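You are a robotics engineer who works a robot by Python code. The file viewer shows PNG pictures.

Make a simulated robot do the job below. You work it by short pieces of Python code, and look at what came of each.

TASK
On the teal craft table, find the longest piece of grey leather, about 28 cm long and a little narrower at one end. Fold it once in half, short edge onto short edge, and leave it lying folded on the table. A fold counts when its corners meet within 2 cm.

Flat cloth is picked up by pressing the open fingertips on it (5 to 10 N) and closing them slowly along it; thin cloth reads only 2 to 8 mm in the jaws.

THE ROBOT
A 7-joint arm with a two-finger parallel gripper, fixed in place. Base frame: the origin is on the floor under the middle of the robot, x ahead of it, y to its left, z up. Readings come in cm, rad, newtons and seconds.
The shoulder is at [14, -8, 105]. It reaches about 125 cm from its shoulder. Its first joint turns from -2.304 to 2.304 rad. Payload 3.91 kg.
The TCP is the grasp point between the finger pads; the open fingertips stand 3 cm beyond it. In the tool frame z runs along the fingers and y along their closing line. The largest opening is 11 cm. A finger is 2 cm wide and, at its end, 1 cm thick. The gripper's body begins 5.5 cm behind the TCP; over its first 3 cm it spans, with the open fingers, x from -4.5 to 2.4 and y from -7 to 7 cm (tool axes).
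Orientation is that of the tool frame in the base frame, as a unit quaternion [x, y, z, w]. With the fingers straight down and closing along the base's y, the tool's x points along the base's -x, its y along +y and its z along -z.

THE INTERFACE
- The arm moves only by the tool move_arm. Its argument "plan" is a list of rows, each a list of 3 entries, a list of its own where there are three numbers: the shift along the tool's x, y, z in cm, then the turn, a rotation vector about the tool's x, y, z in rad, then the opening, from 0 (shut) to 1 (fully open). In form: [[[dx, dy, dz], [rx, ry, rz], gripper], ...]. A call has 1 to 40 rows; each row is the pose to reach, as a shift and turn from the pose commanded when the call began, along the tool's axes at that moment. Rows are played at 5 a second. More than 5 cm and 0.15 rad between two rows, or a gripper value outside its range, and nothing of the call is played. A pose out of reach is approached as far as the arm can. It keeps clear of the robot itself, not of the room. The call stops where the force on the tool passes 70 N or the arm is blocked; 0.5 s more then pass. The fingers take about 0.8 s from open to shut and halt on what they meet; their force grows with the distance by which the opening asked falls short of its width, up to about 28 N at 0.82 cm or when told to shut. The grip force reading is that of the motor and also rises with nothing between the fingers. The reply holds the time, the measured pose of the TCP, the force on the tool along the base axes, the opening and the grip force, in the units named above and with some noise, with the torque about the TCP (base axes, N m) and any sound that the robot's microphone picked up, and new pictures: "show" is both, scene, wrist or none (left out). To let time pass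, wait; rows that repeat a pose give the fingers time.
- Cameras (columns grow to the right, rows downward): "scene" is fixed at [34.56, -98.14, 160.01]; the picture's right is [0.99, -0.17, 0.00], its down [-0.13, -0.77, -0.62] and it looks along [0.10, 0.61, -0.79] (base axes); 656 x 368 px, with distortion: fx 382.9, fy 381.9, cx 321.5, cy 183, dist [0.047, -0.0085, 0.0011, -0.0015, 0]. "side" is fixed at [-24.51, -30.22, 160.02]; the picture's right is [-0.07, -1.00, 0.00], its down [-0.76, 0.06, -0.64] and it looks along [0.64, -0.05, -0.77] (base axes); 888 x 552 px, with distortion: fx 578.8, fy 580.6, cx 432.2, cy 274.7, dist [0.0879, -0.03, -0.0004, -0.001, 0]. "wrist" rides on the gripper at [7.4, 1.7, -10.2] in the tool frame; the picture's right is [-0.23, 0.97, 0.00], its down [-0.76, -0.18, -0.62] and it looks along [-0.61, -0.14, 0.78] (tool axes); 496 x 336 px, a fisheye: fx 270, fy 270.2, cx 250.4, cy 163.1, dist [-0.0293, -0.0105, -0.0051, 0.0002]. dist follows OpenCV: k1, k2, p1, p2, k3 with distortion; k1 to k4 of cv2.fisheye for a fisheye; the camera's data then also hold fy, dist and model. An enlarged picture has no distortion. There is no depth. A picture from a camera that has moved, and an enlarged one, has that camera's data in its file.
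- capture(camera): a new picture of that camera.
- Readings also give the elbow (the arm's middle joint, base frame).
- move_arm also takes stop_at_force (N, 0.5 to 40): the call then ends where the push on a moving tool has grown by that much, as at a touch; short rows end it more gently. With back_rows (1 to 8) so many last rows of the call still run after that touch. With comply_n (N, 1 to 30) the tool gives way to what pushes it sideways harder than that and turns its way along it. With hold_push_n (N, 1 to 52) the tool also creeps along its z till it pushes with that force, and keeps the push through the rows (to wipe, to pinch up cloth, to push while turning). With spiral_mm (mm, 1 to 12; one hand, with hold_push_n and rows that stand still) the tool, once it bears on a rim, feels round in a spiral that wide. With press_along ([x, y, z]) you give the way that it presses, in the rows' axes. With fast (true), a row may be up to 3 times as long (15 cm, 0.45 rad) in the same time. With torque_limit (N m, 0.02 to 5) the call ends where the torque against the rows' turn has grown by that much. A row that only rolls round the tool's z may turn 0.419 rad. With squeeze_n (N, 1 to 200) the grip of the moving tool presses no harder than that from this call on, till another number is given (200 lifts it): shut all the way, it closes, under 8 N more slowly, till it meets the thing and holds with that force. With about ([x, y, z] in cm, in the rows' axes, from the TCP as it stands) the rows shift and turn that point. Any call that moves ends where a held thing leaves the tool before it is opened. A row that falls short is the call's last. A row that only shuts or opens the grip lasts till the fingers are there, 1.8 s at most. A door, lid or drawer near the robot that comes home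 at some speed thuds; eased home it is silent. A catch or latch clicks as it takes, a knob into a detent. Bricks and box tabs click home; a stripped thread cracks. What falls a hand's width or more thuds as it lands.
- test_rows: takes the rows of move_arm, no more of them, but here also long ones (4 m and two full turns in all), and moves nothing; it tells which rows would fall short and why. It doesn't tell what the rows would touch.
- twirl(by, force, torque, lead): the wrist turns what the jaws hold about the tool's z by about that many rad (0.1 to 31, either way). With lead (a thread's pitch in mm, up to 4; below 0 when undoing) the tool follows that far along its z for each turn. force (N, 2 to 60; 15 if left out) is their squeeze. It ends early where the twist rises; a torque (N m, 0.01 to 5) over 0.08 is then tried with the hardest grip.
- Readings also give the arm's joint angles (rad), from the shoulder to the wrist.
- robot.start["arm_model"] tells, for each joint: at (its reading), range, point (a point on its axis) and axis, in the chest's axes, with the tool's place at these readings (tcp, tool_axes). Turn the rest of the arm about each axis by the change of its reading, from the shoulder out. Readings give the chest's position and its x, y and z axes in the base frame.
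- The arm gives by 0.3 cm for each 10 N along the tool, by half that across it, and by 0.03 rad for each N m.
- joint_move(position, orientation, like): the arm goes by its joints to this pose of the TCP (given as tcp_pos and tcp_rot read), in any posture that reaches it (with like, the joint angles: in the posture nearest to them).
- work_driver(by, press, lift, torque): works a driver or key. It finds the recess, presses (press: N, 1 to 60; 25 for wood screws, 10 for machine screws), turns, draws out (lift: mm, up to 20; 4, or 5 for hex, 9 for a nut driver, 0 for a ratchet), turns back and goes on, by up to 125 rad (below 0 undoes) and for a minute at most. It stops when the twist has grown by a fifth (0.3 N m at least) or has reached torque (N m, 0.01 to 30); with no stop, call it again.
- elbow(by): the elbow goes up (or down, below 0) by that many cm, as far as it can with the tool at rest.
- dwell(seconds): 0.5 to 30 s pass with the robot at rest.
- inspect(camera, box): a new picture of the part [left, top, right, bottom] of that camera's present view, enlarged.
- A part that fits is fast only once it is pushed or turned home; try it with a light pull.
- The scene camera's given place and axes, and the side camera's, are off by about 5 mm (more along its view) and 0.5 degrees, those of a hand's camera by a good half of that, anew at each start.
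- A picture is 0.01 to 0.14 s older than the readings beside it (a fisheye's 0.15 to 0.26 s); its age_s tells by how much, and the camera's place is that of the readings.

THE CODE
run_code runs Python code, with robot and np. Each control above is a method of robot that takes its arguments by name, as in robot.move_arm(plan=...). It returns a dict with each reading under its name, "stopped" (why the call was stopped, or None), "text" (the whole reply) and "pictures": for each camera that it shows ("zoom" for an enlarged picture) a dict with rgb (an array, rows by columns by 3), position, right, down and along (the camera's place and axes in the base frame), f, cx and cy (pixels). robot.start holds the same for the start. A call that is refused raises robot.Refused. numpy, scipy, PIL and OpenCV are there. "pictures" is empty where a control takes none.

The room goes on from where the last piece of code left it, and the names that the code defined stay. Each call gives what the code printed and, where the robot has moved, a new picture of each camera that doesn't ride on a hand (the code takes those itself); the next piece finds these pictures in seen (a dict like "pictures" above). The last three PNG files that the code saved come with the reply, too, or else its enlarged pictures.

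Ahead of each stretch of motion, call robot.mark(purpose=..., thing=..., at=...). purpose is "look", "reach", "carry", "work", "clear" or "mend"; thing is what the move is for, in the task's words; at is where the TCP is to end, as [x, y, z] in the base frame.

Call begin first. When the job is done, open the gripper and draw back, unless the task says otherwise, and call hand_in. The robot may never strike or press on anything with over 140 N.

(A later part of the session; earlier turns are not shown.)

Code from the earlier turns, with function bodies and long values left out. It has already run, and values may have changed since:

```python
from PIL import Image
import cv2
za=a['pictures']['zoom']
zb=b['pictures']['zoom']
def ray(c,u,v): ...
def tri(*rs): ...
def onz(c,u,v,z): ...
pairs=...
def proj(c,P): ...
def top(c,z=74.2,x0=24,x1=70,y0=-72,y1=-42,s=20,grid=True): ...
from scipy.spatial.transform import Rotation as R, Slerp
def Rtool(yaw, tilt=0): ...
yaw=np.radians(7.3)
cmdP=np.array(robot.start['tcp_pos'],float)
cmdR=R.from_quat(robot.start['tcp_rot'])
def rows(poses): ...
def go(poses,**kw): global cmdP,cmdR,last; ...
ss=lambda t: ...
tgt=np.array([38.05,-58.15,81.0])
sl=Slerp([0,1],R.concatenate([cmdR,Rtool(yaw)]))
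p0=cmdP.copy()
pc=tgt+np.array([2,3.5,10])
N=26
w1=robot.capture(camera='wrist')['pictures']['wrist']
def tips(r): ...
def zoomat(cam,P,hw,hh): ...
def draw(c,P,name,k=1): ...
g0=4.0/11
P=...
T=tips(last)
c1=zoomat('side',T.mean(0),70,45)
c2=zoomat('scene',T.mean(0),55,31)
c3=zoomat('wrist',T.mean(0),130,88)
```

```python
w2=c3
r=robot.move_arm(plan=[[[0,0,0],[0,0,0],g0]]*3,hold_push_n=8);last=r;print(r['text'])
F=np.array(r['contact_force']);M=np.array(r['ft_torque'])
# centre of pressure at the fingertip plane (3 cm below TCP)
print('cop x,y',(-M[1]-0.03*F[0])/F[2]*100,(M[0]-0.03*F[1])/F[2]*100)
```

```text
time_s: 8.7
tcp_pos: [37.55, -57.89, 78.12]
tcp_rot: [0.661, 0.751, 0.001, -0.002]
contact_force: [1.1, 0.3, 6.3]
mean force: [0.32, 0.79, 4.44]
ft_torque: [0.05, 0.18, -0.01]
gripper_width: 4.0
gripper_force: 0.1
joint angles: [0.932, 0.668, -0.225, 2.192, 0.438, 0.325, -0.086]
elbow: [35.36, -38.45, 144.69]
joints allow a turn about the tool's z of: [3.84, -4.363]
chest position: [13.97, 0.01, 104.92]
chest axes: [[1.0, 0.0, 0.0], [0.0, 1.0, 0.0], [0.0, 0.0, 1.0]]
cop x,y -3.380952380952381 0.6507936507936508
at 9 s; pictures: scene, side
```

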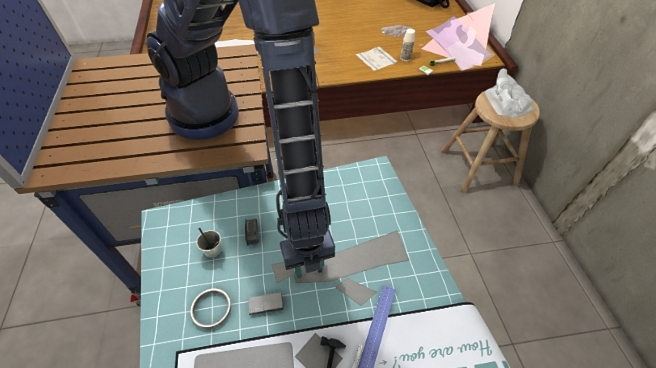

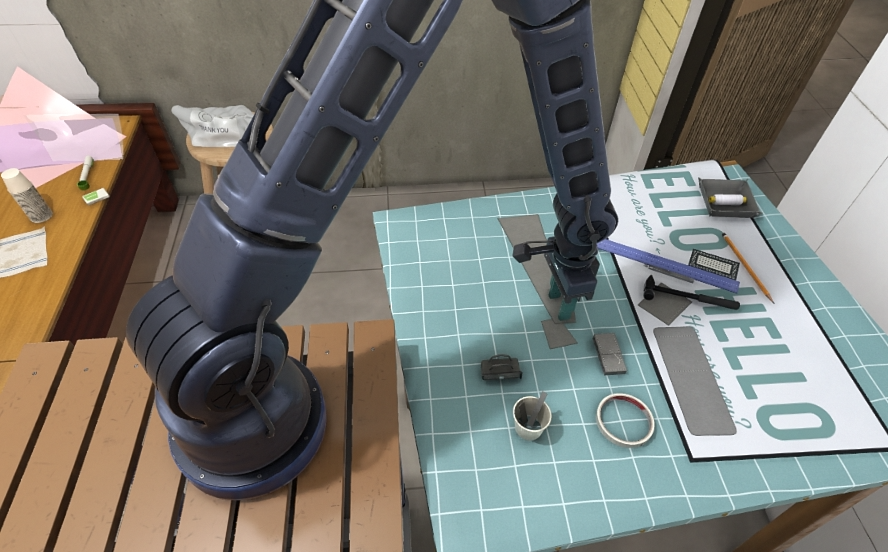

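```python
robot.mark(purpose='work',thing='narrow end of the longest grey leather piece',at=[38.75,-57.75,78.0])
r=robot.move_arm(plan=[[[0,d,0],[0,0,0],g0] for d in (0.15,0.45,0.8,1.1,1.25)],hold_push_n=7);last=r;print(r['text'])
def cop(r):
    F=np.array(r['contact_force']);M=np.array(r['ft_torque'])
    print('cop x,y',(-M[1]-0.03*F[0])/F[2]*100,(M[0]-0.03*F[1])/F[2]*100)
cop(r)
def look(hs=1,off=(0,0,0)):
    global c1,c2,c3
    T=tips(last).mean(0)
    c1=zoomat('side',T+off,70*hs,45*hs);c2=zoomat('scene',T+off,55*hs,31*hs)
    c3=zoomat('wrist',T,130,88) if hs==1 else robot.capture(camera='wrist')['pictures']['wrist']
    draw(c1,None,'a.png');draw(c2,None,'b.png',1.5);draw(c3,None,'c.png',2)
look()
```

```text
time_s: 10.1
tcp_pos: [38.8, -57.7, 78.11]
tcp_rot: [0.661, 0.751, -0.002, -0.002]
contact_force: [-1.1, 0.5, 6.8]
ft_torque: [0.05, 0.23, 0.0]
gripper_width: 4.02
gripper_force: 0.5
joint angles: [0.904, 0.674, -0.234, 2.182, 0.438, 0.332, -0.065]
elbow: [36.02, -37.95, 144.61]
joints allow a turn about the tool's z of: [3.84, -4.363]
chest position: [13.97, 0.01, 104.92]
chest axes: [[1.0, 0.0, 0.0], [0.0, 1.0, 0.0], [0.0, 0.0, 1.0]]
cop x,y -2.897058823529412 0.5147058823529412
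at 10 s; pictures: scene, side, a.png, b.png, c.png
```

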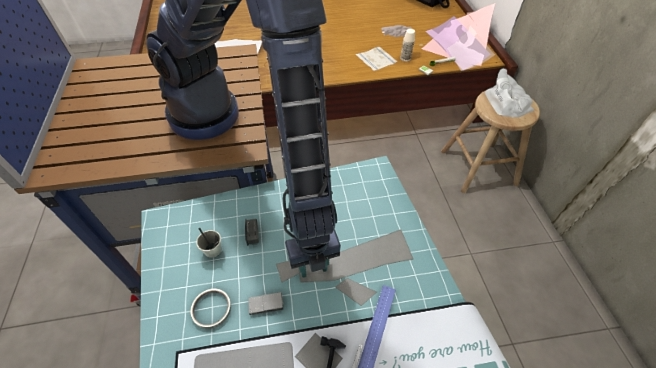

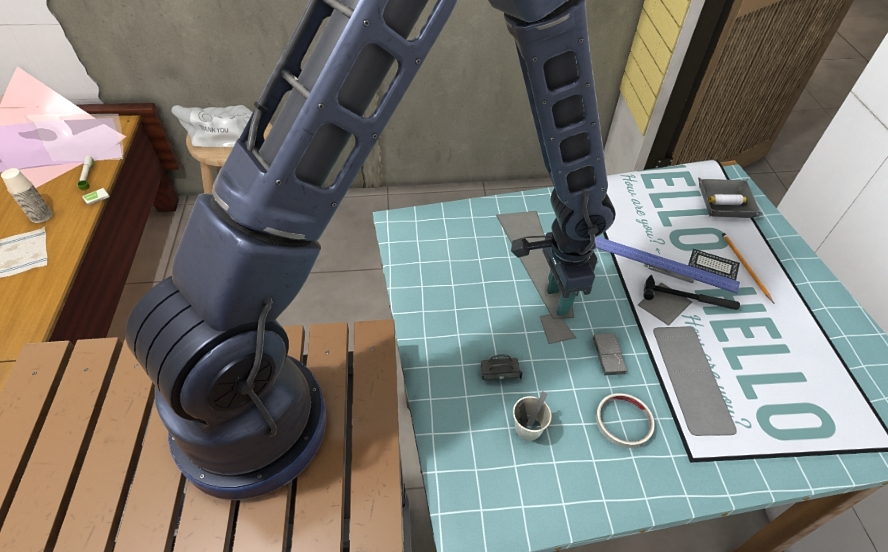

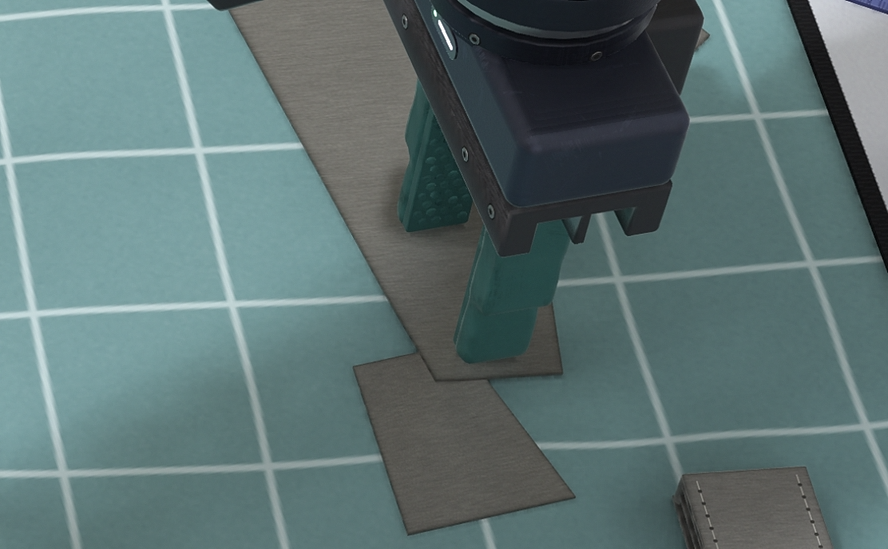

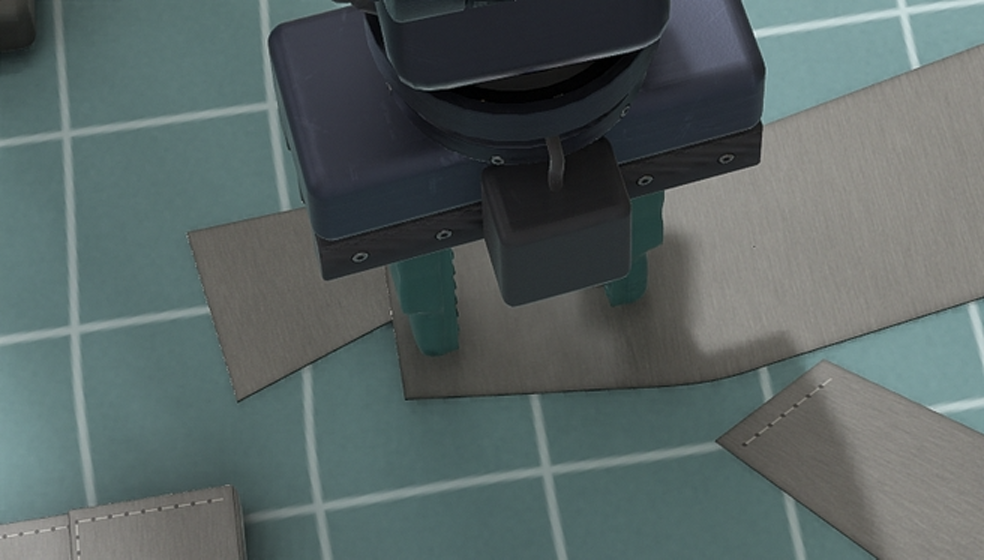

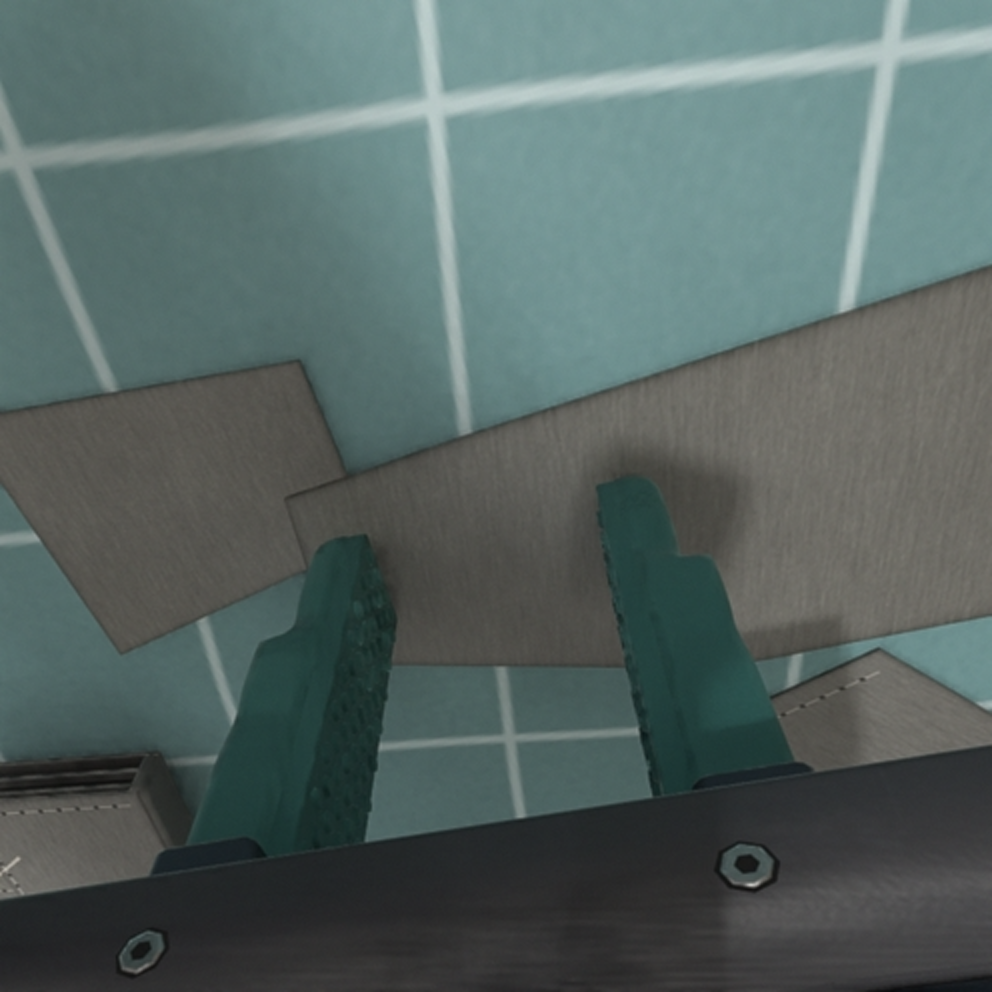

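```python
robot.mark(purpose='mend',thing='narrow end of the longest grey leather piece',at=[40.5,-57.45,78.0])
plan=[[[0,0,0],[0.035,0,0],g0],[[0,0,0],[0.07,0,0],g0]]+[[[d*0.04,d,0],[0.075,0,0],g0] for d in (0.2,0.6,1.1,1.5,1.7)]+[[[0.07,1.7,0.1],[0.035,0,0],g0],[[0.07,1.7,0.2],[0,0,0],g0]]
r=robot.move_arm(plan=plan,hold_push_n=7,about=[0,0,3]);last=r;print(r['text']);cop(r);look()
```

```text
time_s: 12.4
tcp_pos: [40.55, -57.47, 78.29]
tcp_rot: [0.662, 0.749, -0.002, 0.0]
contact_force: [-1.3, -0.3, 2.6]
ft_torque: [0.02, -0.06, 0.0]
gripper_width: 3.95
gripper_force: 0.0
joint angles: [0.873, 0.677, -0.236, 2.173, 0.449, 0.335, -0.038]
elbow: [37.06, -37.12, 144.24]
joints allow a turn about the tool's z of: [3.665, -4.363]
chest position: [13.97, 0.0, 104.92]
chest axes: [[1.0, 0.0, 0.0], [0.0, 1.0, 0.0001], [0.0, -0.0001, 1.0]]
cop x,y 3.807692307692308 1.1153846153846154
at 12 s; pictures: scene, side, a.png, b.png, c.png
```

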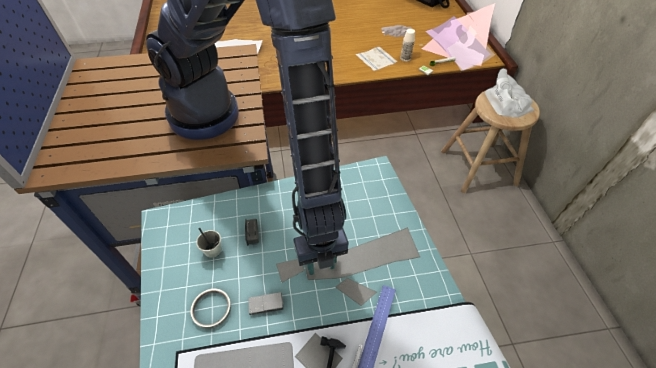

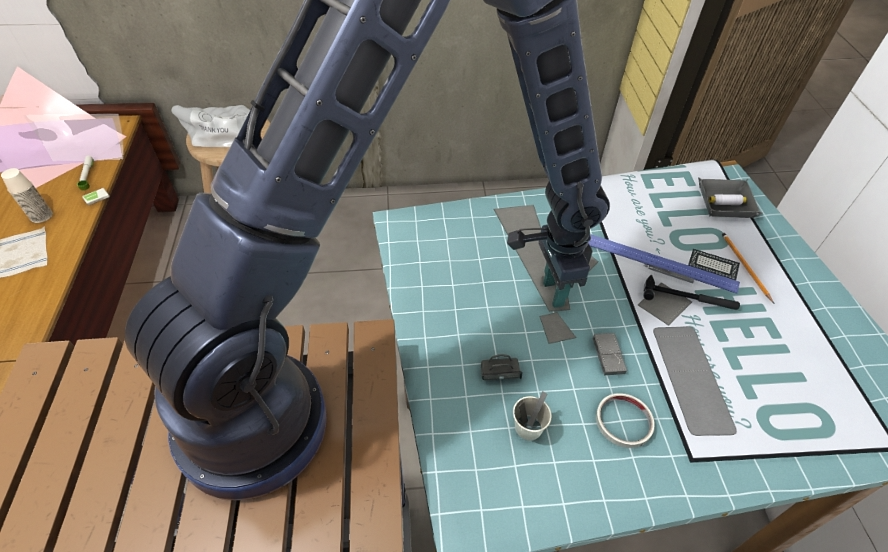

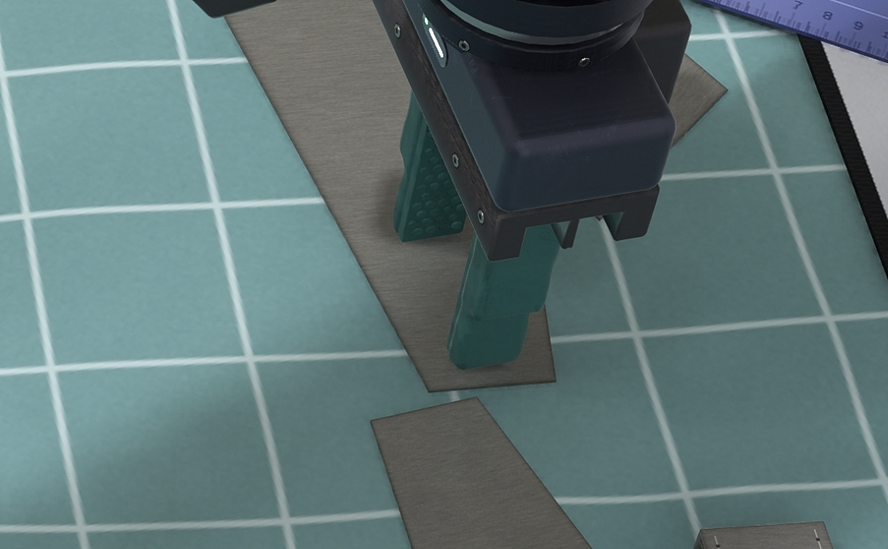

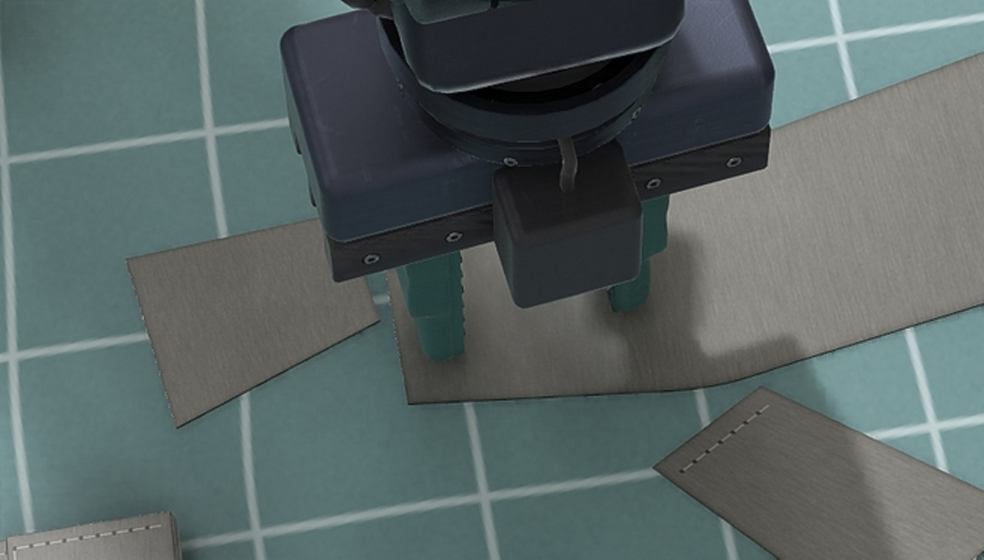

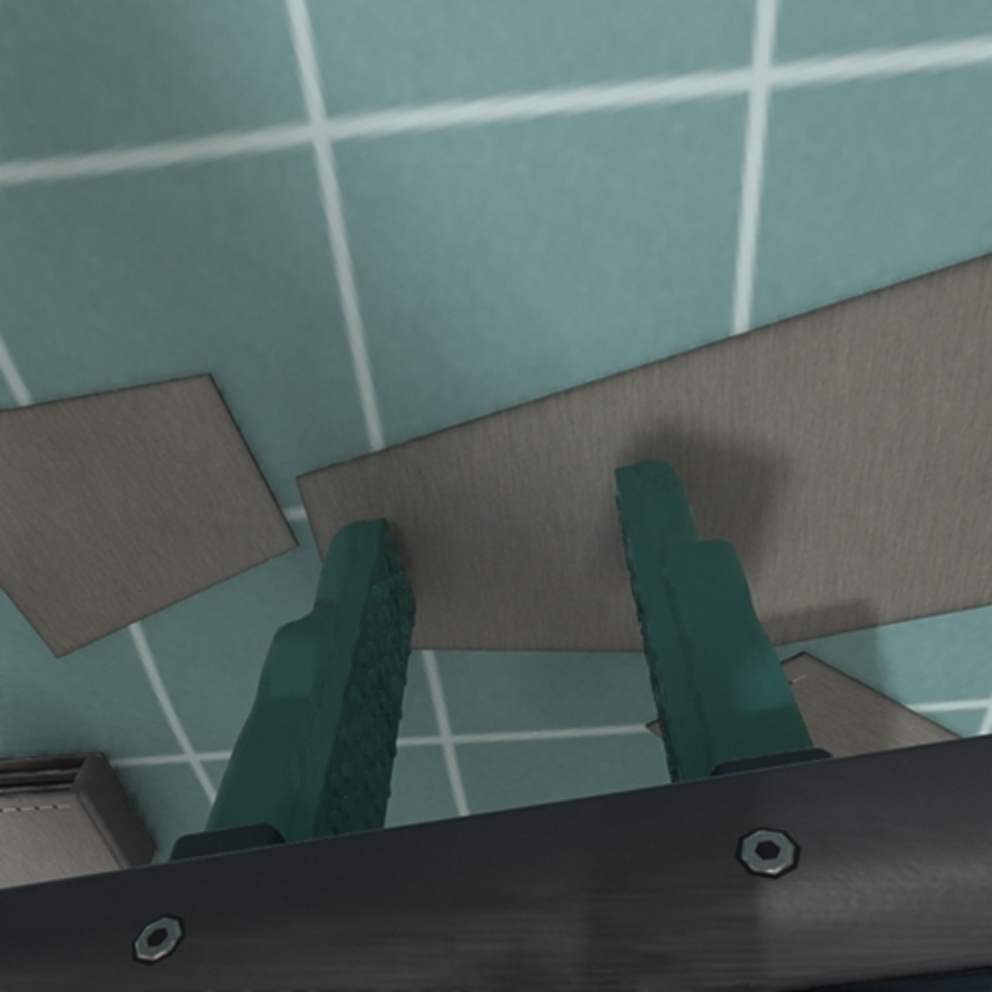

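```python
w3=c3;pre=last
robot.mark(purpose='work',thing='narrow end of the longest grey leather piece',at=[40.5,-57.45,78.0])
plan=[[[0,0,0],[0,0,0],g0]]*4+[[[0,0,0],[0,0,0],float(g)] for g in np.linspace(g0,0,11)[1:]]
r=robot.move_arm(plan=plan,hold_push_n=8);last=r;print(r['text']);cop(r);look()
```

```text
time_s: 15.9
tcp_pos: [40.57, -57.5, 78.28]
tcp_rot: [0.663, 0.749, -0.001, 0.004]
contact_force: [2.2, -0.8, 8.1]
mean force: [0.0, 0.43, 7.62]
ft_torque: [-0.01, -0.01, 0.0]
gripper_width: 0.24
gripper_force: 27.7
joint angles: [0.883, 0.675, -0.227, 2.173, 0.454, 0.328, -0.044]
elbow: [36.93, -37.2, 144.36]
joints allow a turn about the tool's z of: [3.665, -4.363]
chest position: [13.97, 0.01, 104.92]
chest axes: [[1.0, 0.0, 0.0], [0.0, 1.0, 0.0], [0.0, 0.0, 1.0]]
cop x,y -0.6913580246913581 0.17283950617283952
at 16 s; pictures: scene, side, a.png, b.png, c.png
```

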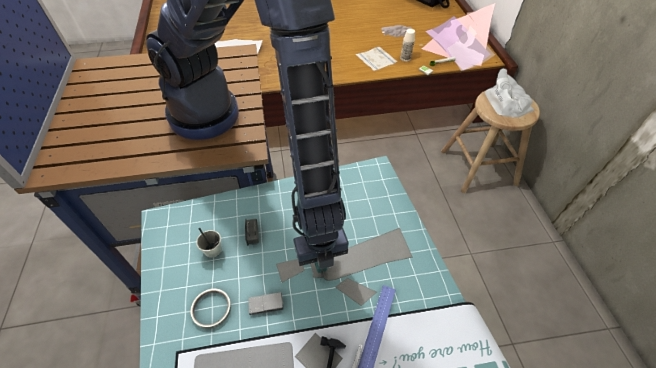

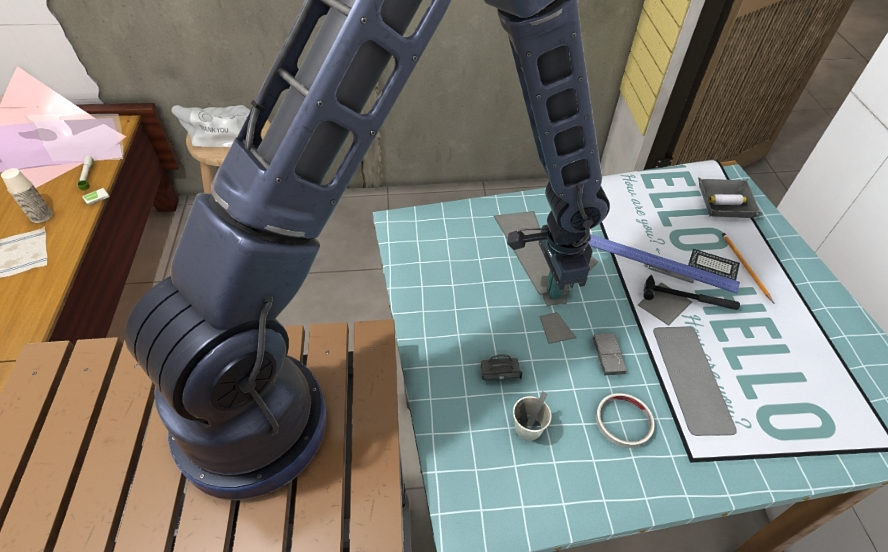

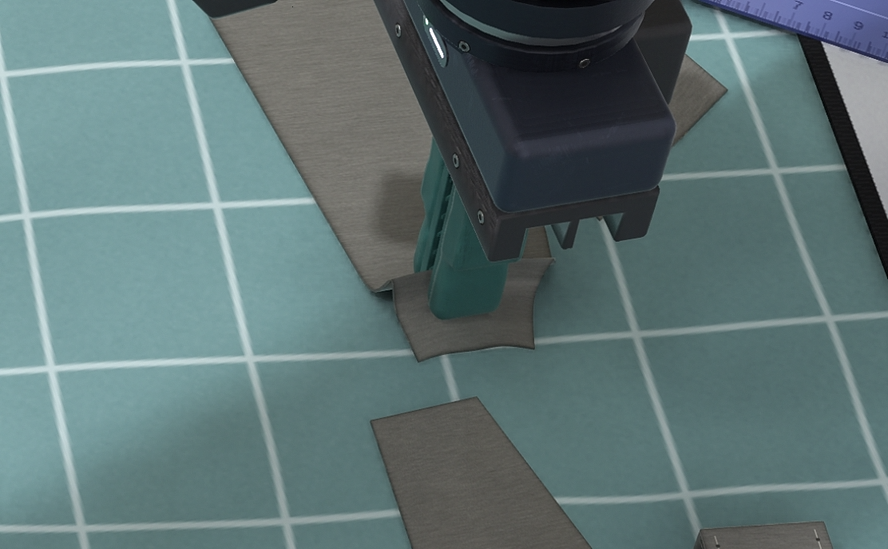

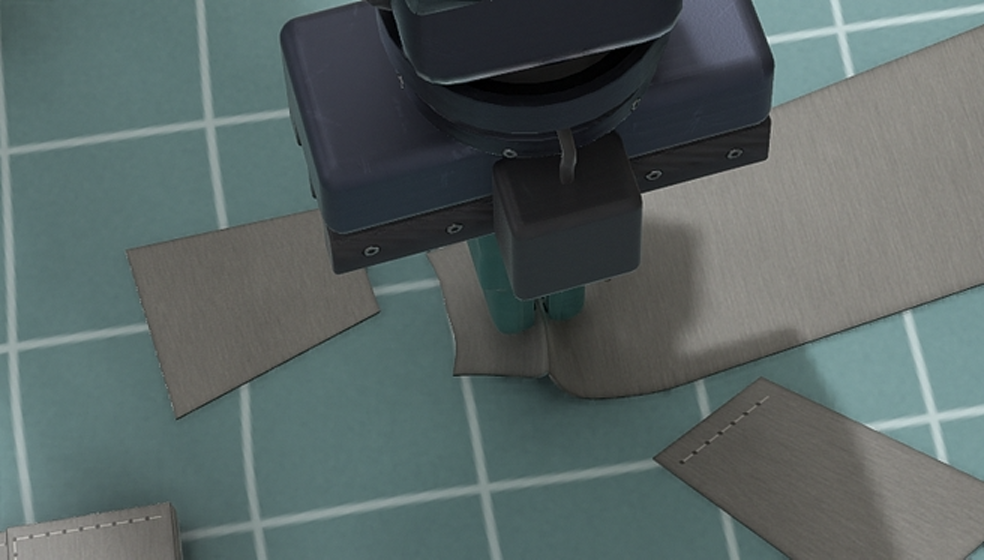

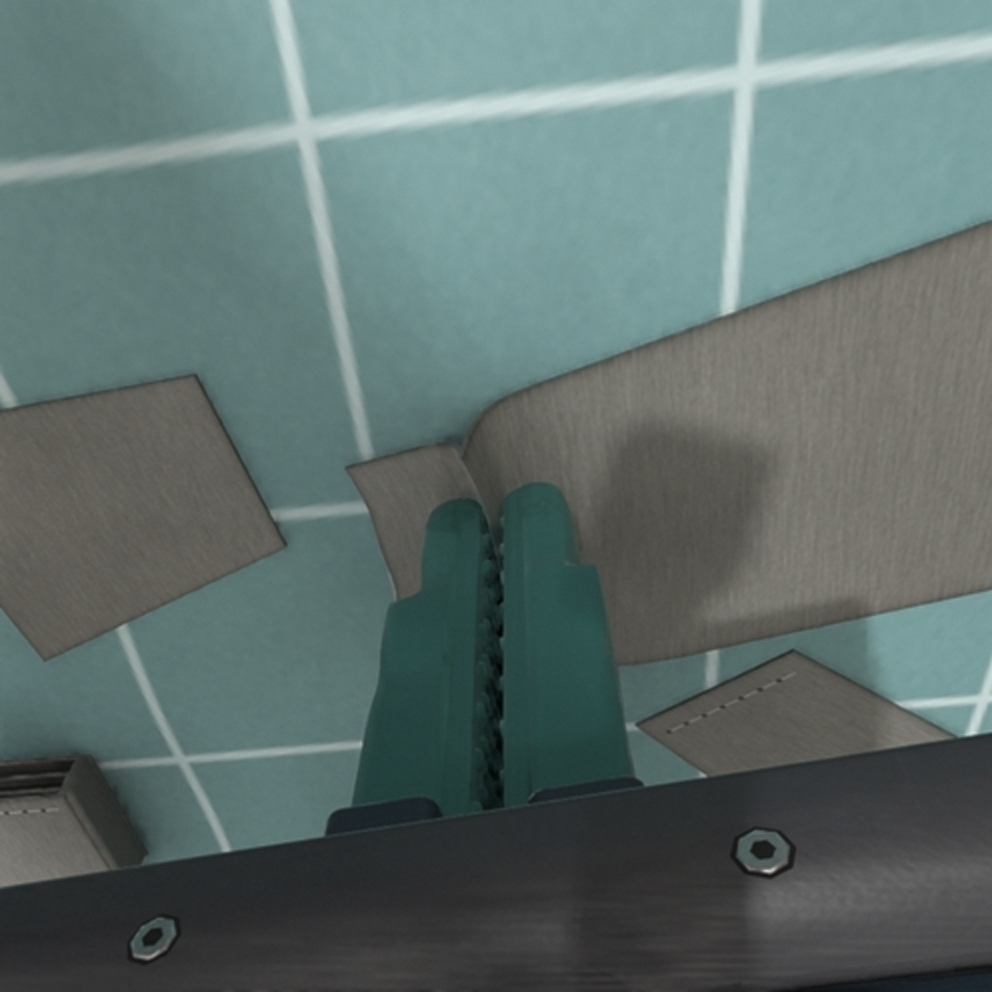

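```python
from scipy.optimize import least_squares
wob={'narL':(378,173),'s1':(387,104),'s2':(231,150),'s3':(288,263),'t1':(821,337),'t4':(721,259)}
wob={k:((u+.5)/2-.5,(v+.5)/2-.5) for k,(u,v) in wob.items()}
def adj(c,x):
    c=dict(c);q=R.from_rotvec(x[3:6]);c['position']=np.array(c['position'])+x[:3]
    for k in('right','down','along'):c[k]=q.apply(c[k])
    return c
keys=list(pairs);ZT=75.15
def res(x):
    A=adj(za,x[:6]);B=adj(zb,x[6:12]);W=adj(w1,x[12:18]);o=[]
    for k in keys:
        z=ZT+(0.15 if k.startswith('nar') else 0)
        a=onz(A,*pairs[k][0],z);b=onz(B,*pairs[k][1],z);o+=list((a-b)[:2]/0.07)
        if k in wob:o+=list((onz(W,*wob[k],z)-(a+b)/2)[:2]/0.07)
    s=np.array([.5]*3+[.009]*3);return np.r_[o,x[:6]/s,x[6:12]/s,x[12:]/s*3]
sol=least_squares(res,np.zeros(18));X=sol.x;print(np.round(X,3),sol.cost)
CAL={'side':X[:6],'scene':X[6:12]}
orig={k:onz(adj(za,X[:6]),*pairs[k][0],ZT) for k in keys}
for k in keys:print(k,np.round(orig[k],2))
def zz(cam,P,hw,hh):return adj(zoomat(cam,P,hw,hh),CAL[cam])
s1=zz('side',[50,-56,75],100,70);s2=zz('scene',[50,-56,75],85,48)
Image.fromarray(top(s1,ZT)).save('a.png');Image.fromarray(top(s2,ZT)).save('b.png')
```

```text
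[ 0.353 -0.402 -0.056  0.004 -0.001 -0.003 -0.306  0.057 -0.22   0.002
  0.005  0.005 -0.005  0.038  0.354 -0.001 -0.001 -0.   ] 9.776205923333537
wideL [ 61.36 -50.55  75.15]
wideR [ 61.75 -59.26  75.15]
narL [ 34.05 -56.57  75.15]
narR [ 34.08 -60.37  75.15]
s1 [ 34.77 -54.32  75.15]
s2 [ 28.92 -54.71  75.15]
s3 [ 29.66 -59.64  75.15]
t1 [ 52.04 -65.66  75.15]
t2 [ 47.82 -68.16  75.15]
t3 [ 42.87 -62.95  75.15]
t4 [ 46.02 -61.12  75.15]
at 16 s; pictures: a.png, b.png
```

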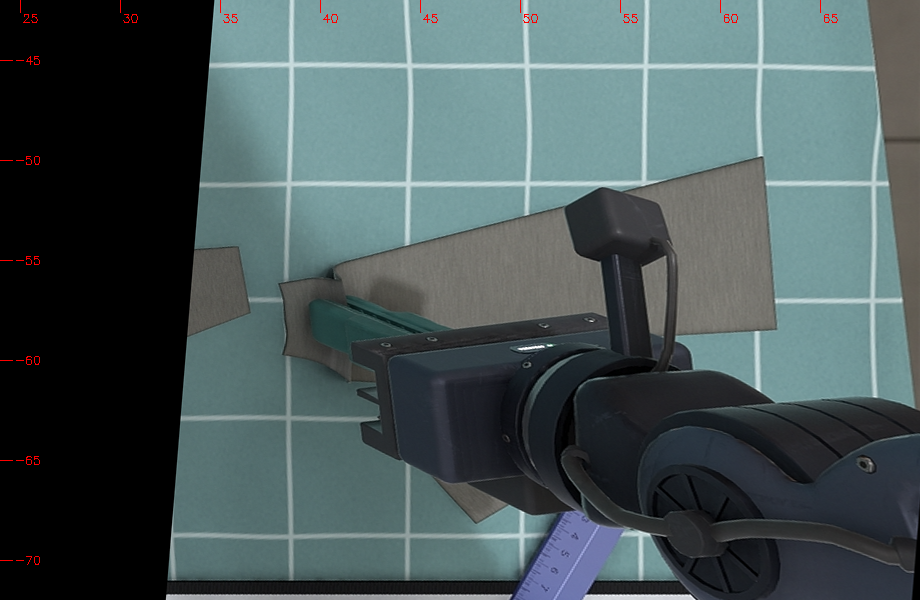

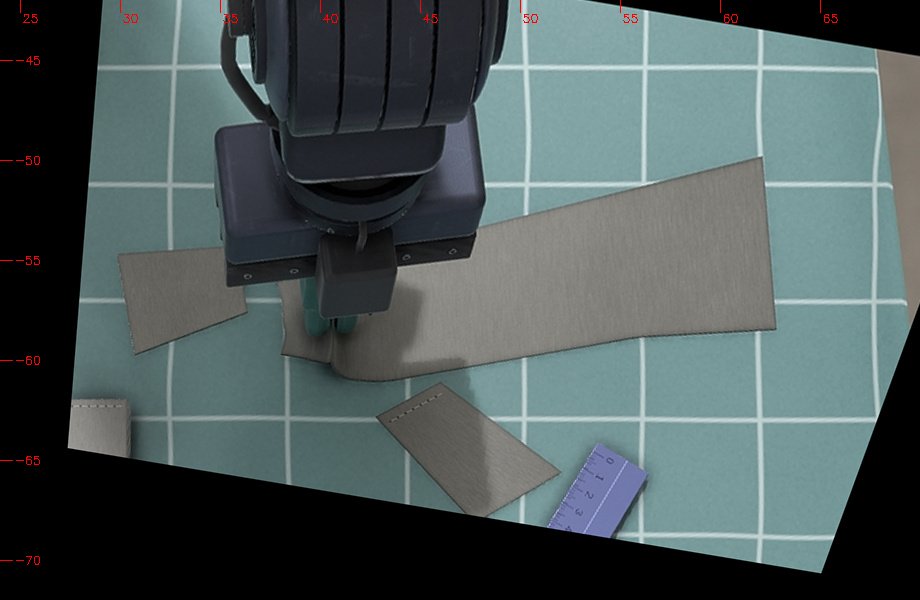

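```python
from scipy.optimize import minimize
def elast(Lb,s,h,tilt,th0=None,L=22.1,n=22):
    ds=L/n;wd=np.interp((np.arange(n)+.5)*ds,[0,2.5,15,22.1],[5.6,6.4,7.4,8.7])/7
    a0=-np.pi/2-tilt
    def xy(th):return s+np.cumsum(np.cos(th))*ds,h+np.cumsum(np.sin(th))*ds
    def E(th):
        d=np.diff(np.r_[a0,th]);k=np.ones(n);k[0]=2
        return .5*Lb**3*np.sum(k*wd*d*d)/ds+np.sum(wd*(xy(th)[1]-.5*ds*np.sin(th)))*ds
    if th0 is None: th0=np.minimum(0,a0+np.arange(n)*.5)
    r=minimize(E,th0,constraints=[{'type':'ineq','fun':lambda t:xy(t)[1]},{'type':'eq','fun':lambda t:xy(t)[0][-1]-L}],method='SLSQP',options={'maxiter':300,'ftol':1e-9})
    return r.fun,r.x,xy(r.x),wd*ds
for Lb in (1.2,1.8,2.5):
  for path in ([(1.2,2.5,0),(3,5,5),(6,7.3,20),(9,8,35),(12,7,45),(14.5,5,50),(16,3,50)],[(1.2,2.5,0),(3,5,5),(6,8,10),(9,10,25),(12,10,45),(14,8,60),(15.3,5.5,60),(16,4,55)]):
    th=None;o=[]
    for s,h,t in path:
        e,th,(x,y),m=elast(Lb,s,h,np.radians(t),th);e2=elast(Lb,s+.05,h,np.radians(t),th)[0];e3=elast(Lb,s,h+.05,np.radians(t),th)[0]
        o.append(round((e2-e)/.05/(m.sum()-(e3-e)/.05),2))
    print(Lb,o)
```

```text
1.2 [np.float64(-0.08), np.float64(-0.09), np.float64(-0.02), np.float64(0.05), np.float64(0.07), np.float64(0.02), np.float64(0.01)]
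1.2 [np.float64(-0.08), np.float64(-0.09), np.float64(-0.06), np.float64(-0.0), np.float64(0.06), np.float64(0.06), np.float64(-0.0), np.float64(-0.01)]
1.8 [np.float64(-0.09), np.float64(-0.08), np.float64(-0.0), np.float64(0.07), np.float64(0.09), np.float64(0.07), np.float64(0.02)]
1.8 [np.float64(-0.09), np.float64(-0.08), np.float64(-0.04), np.float64(0.01), np.float64(0.09), np.float64(0.11), np.float64(0.07), np.float64(0.04)]
2.5 [np.float64(-0.1), np.float64(-0.06), np.float64(0.02), np.float64(0.09), np.float64(0.12), np.float64(0.09), np.float64(0.05)]
2.5 [np.float64(-0.1), np.float64(-0.06), np.float64(-0.02), np.float64(0.03), np.float64(0.11), np.float64(0.13), np.float64(0.11), np.float64(0.08)]
at 16 s; pictures: none, as the robot has not moved
```

```python
from scipy.interpolate import PchipInterpolator
cmdP=np.array(last['tcp_pos'],float)-[0,0,0.24];cmdR=Rtool(yaw)
O=np.array([40.58,-57.5,75.25]);ya=np.radians(8.8);U=np.array([np.cos(ya),np.sin(ya),0]);Nn=np.array([-U[1],U[0],0])
def pose(s,h,t,g=0,l=0,yw=None):
    q=Rtool(yaw if yw is None else yw,np.radians(t));return (O+s*U+l*Nn+[0,0,h]-q.apply([0,0,3]),q,g)
def curve(K,N):
    K=np.array(K,float);d=np.r_[0,np.cumsum(np.linalg.norm(np.diff(K[:,:2],axis=0),axis=1))]
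    f=PchipInterpolator(d/d[-1],K);return [f(ss(i/N)) for i in range(1,N+1)]
robot.mark(purpose='work',thing='longest grey leather piece: fold it in half',at=[float(v) for v in pose(16,3,50)[0]])
r=go([pose(*k) for k in curve([(0,-.2,0),(1.0,2.5,1),(3,5,7),(6,7.2,20),(9,7.9,34),(11.5,7.3,43)],18)])
look(1.6,(0,0,-4))
```

```text
time_s: 20.0
tcp_pos: [53.99, -55.56, 84.58]
tcp_rot: [0.616, 0.698, -0.275, -0.241]
contact_force: [0.7, 0.3, 0.8]
ft_torque: [-0.04, -0.08, -0.01]
gripper_width: 0.24
gripper_force: 28.2
joint angles: [0.155, 0.951, -0.754, 1.822, 0.012, 1.028, 0.627]
elbow: [59.06, -18.25, 133.62]
joints allow a turn about the tool's z of: [3.316, -4.363]
chest position: [13.98, 0.0, 104.92]
chest axes: [[1.0, 0.0, -0.0001], [0.0, 1.0, 0.0001], [0.0001, -0.0001, 1.0]]
at 20 s; pictures: scene, side, a.png, b.png, c.png
```

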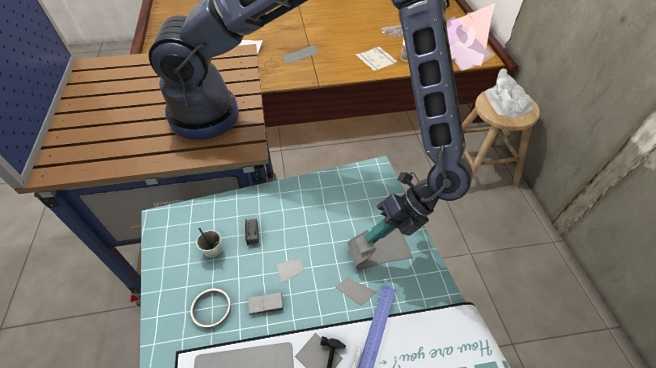

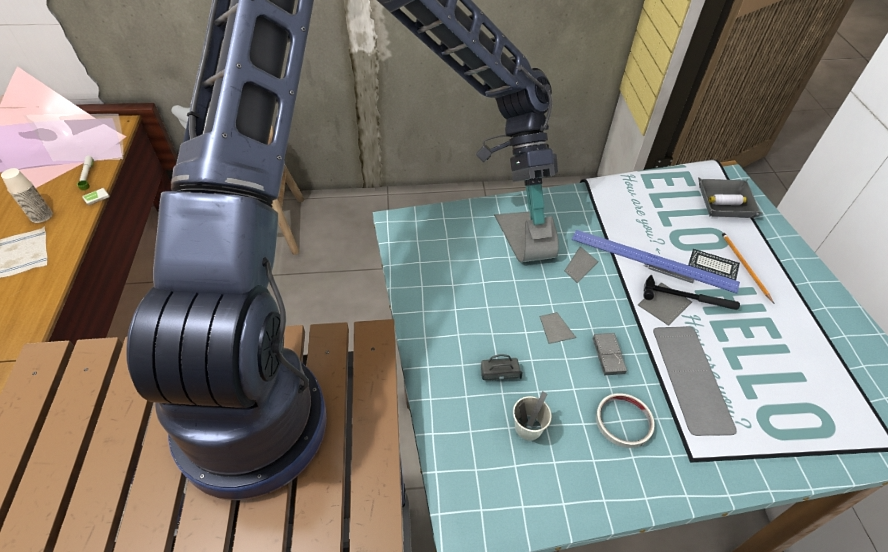

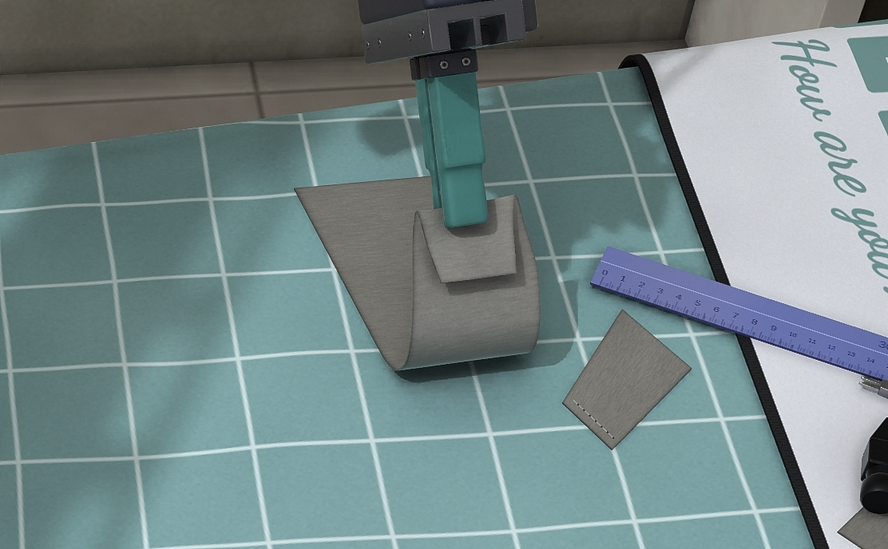

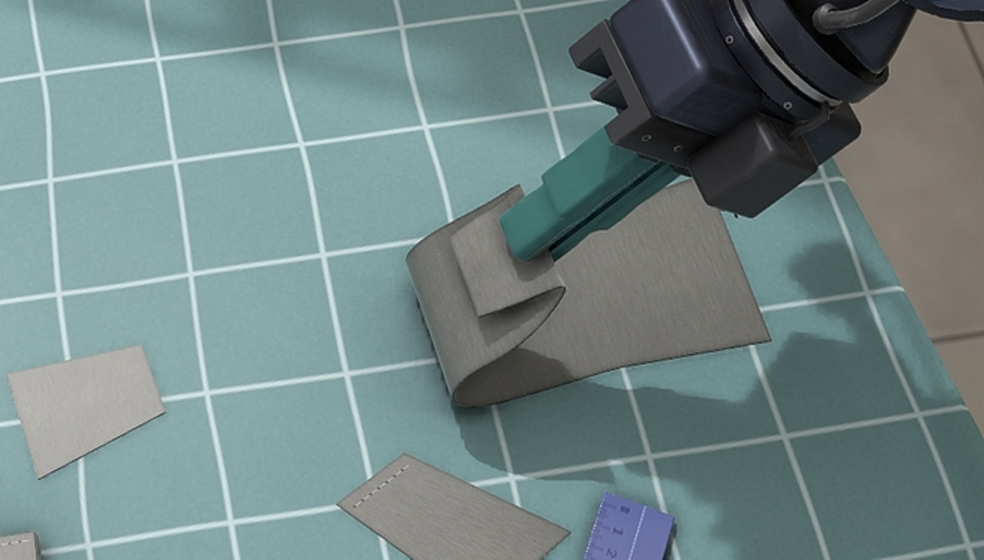

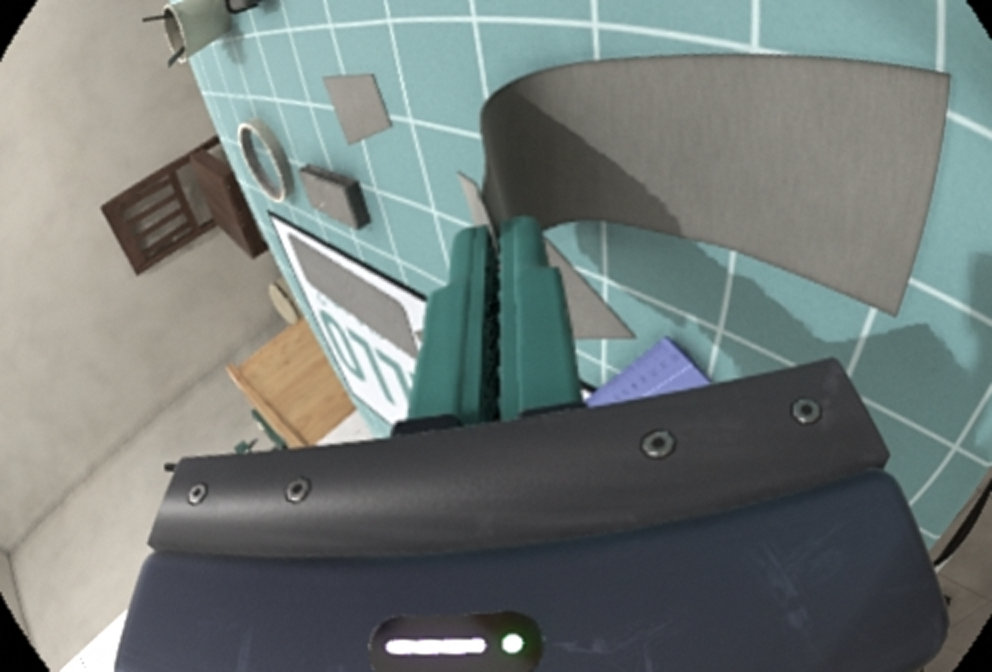

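```python
A=adj(c1,CAL['side']);B=adj(c2,CAL['scene'])
def loc(p):d=np.array(p)-O;return np.round([d@U,d@Nn,d[2]],2)
def sc(u,v,k):return ((u+.5)/k-.5,(v+.5)/k-.5)
pts={}
for k,p,q in [('tailL',(441,282),(451,237)),('tailR',(515,274),(479,317)),('apexL',(417,211),(519,185)),('apexR',(516,195),(565,288))]:
    P_,e=tri(ray(A,*p),ray(B,*sc(*q,1.5)));pts[k]=P_;print(k,loc(P_),np.round(e,2))
print(np.linalg.norm(pts['tailL']-pts['apexL']),np.linalg.norm(pts['tailR']-pts['apexR']),np.linalg.norm(pts['apexL']-pts['apexR']))
print('tip',loc(tips(last).mean(0)))
print('wideL',loc(onz(A,294,188,ZT)),loc(onz(c3,*sc(950,74,2),ZT)),'wideR',loc(onz(B,*sc(771,341,1.5),ZT)),loc(onz(c3,*sc(897,315,2),ZT)))
cb=zz('scene',O+9*U+[0,0,3],55,31)
im=cv2.resize(np.ascontiguousarray(cb['rgb']),None,fx=2,fy=2)
for Lb,col in((1.3,(255,0,0)),(1.8,(0,255,0)),(2.4,(0,0,255))):
    e,th,(x,y),m=elast(Lb,11.7,7.5,np.radians(43),L=24.2,n=30) if False else (None,None,(None,None),None)
Image.fromarray(im).save('b.png')
```

```text
tailL [8.77 1.45 6.1 ] [0. 0.]
tailR [ 8.54 -2.31  5.98] [0. 0.]
apexL [11.82  1.85  8.08] [0.03 0.03]
apexR [11.69 -3.21  8.16] [0.01 0.01]
3.656941648133553 3.93862072544621 5.0604042693248505
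tip [11.51 -0.08  7.13]
wideL [22.76  4.1  -0.1 ] [22.77  4.22 -0.1 ] wideR [21.77 -4.52 -0.1 ] [21.88 -4.22 -0.1 ]
at 20 s; pictures: b.png
```

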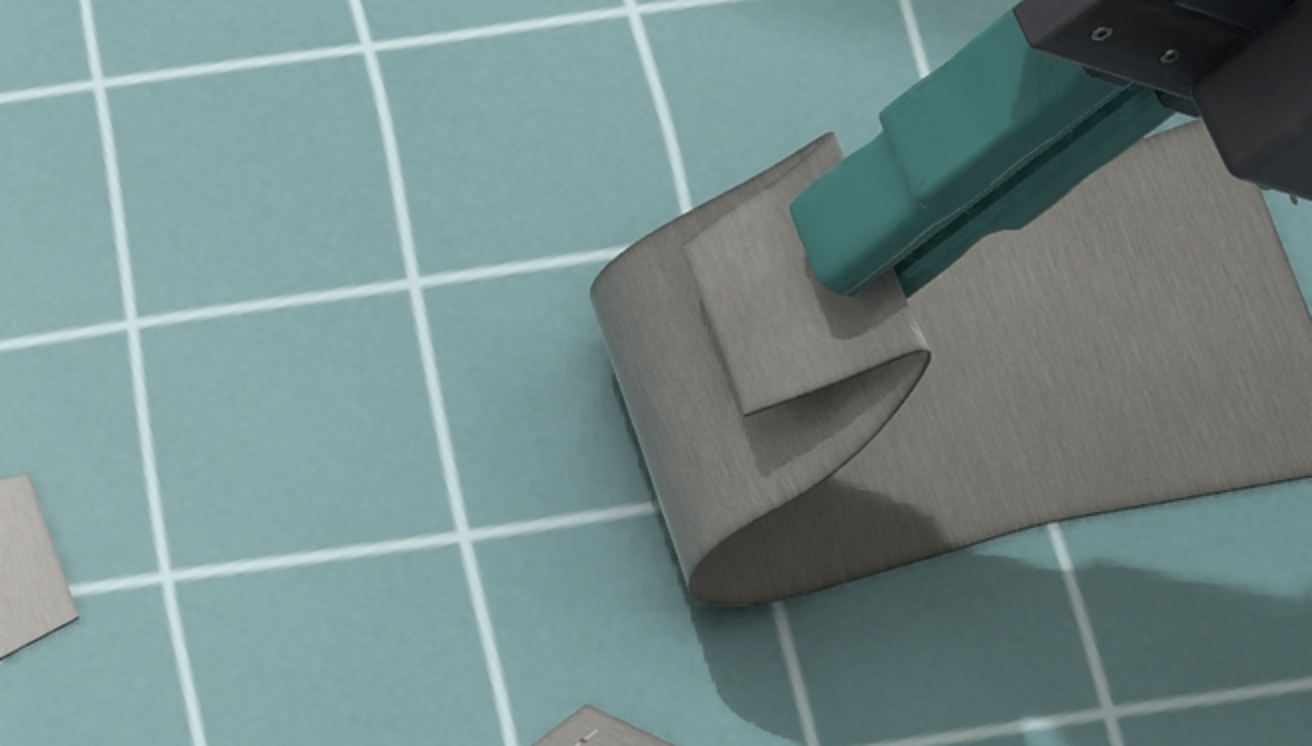

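```python
robot.mark(purpose='work',thing='longest grey leather piece: fold it in half',at=[float(v) for v in pose(17.1,1.3,45,0,.45)[0]])
r=go([pose(k[0],k[1],k[2],0,k[3]) for k in curve([(11.5,7.3,43,0),(14.3,5.5,46,.2),(16.2,3.3,46,.38),(17.1,1.3,45,.45)],11)])
look(1.2,(-2,0,0))
```

```text
time_s: 22.5
tcp_pos: [59.53, -54.16, 78.63]
tcp_rot: [0.61, 0.693, -0.288, -0.253]
contact_force: [-0.2, 0.0, -0.7]
ft_torque: [0.0, -0.02, 0.02]
gripper_width: 0.24
gripper_force: 28.0
joint angles: [0.147, 1.075, -0.698, 1.698, 0.051, 1.086, 0.693]
elbow: [62.3, -17.84, 127.85]
joints allow a turn about the tool's z of: [3.142, -4.538]
chest position: [13.98, 0.0, 104.92]
chest axes: [[1.0, 0.0, -0.0001], [0.0, 1.0, 0.0001], [0.0001, -0.0001, 1.0]]
at 23 s; pictures: scene, side, a.png, b.png, c.png
```

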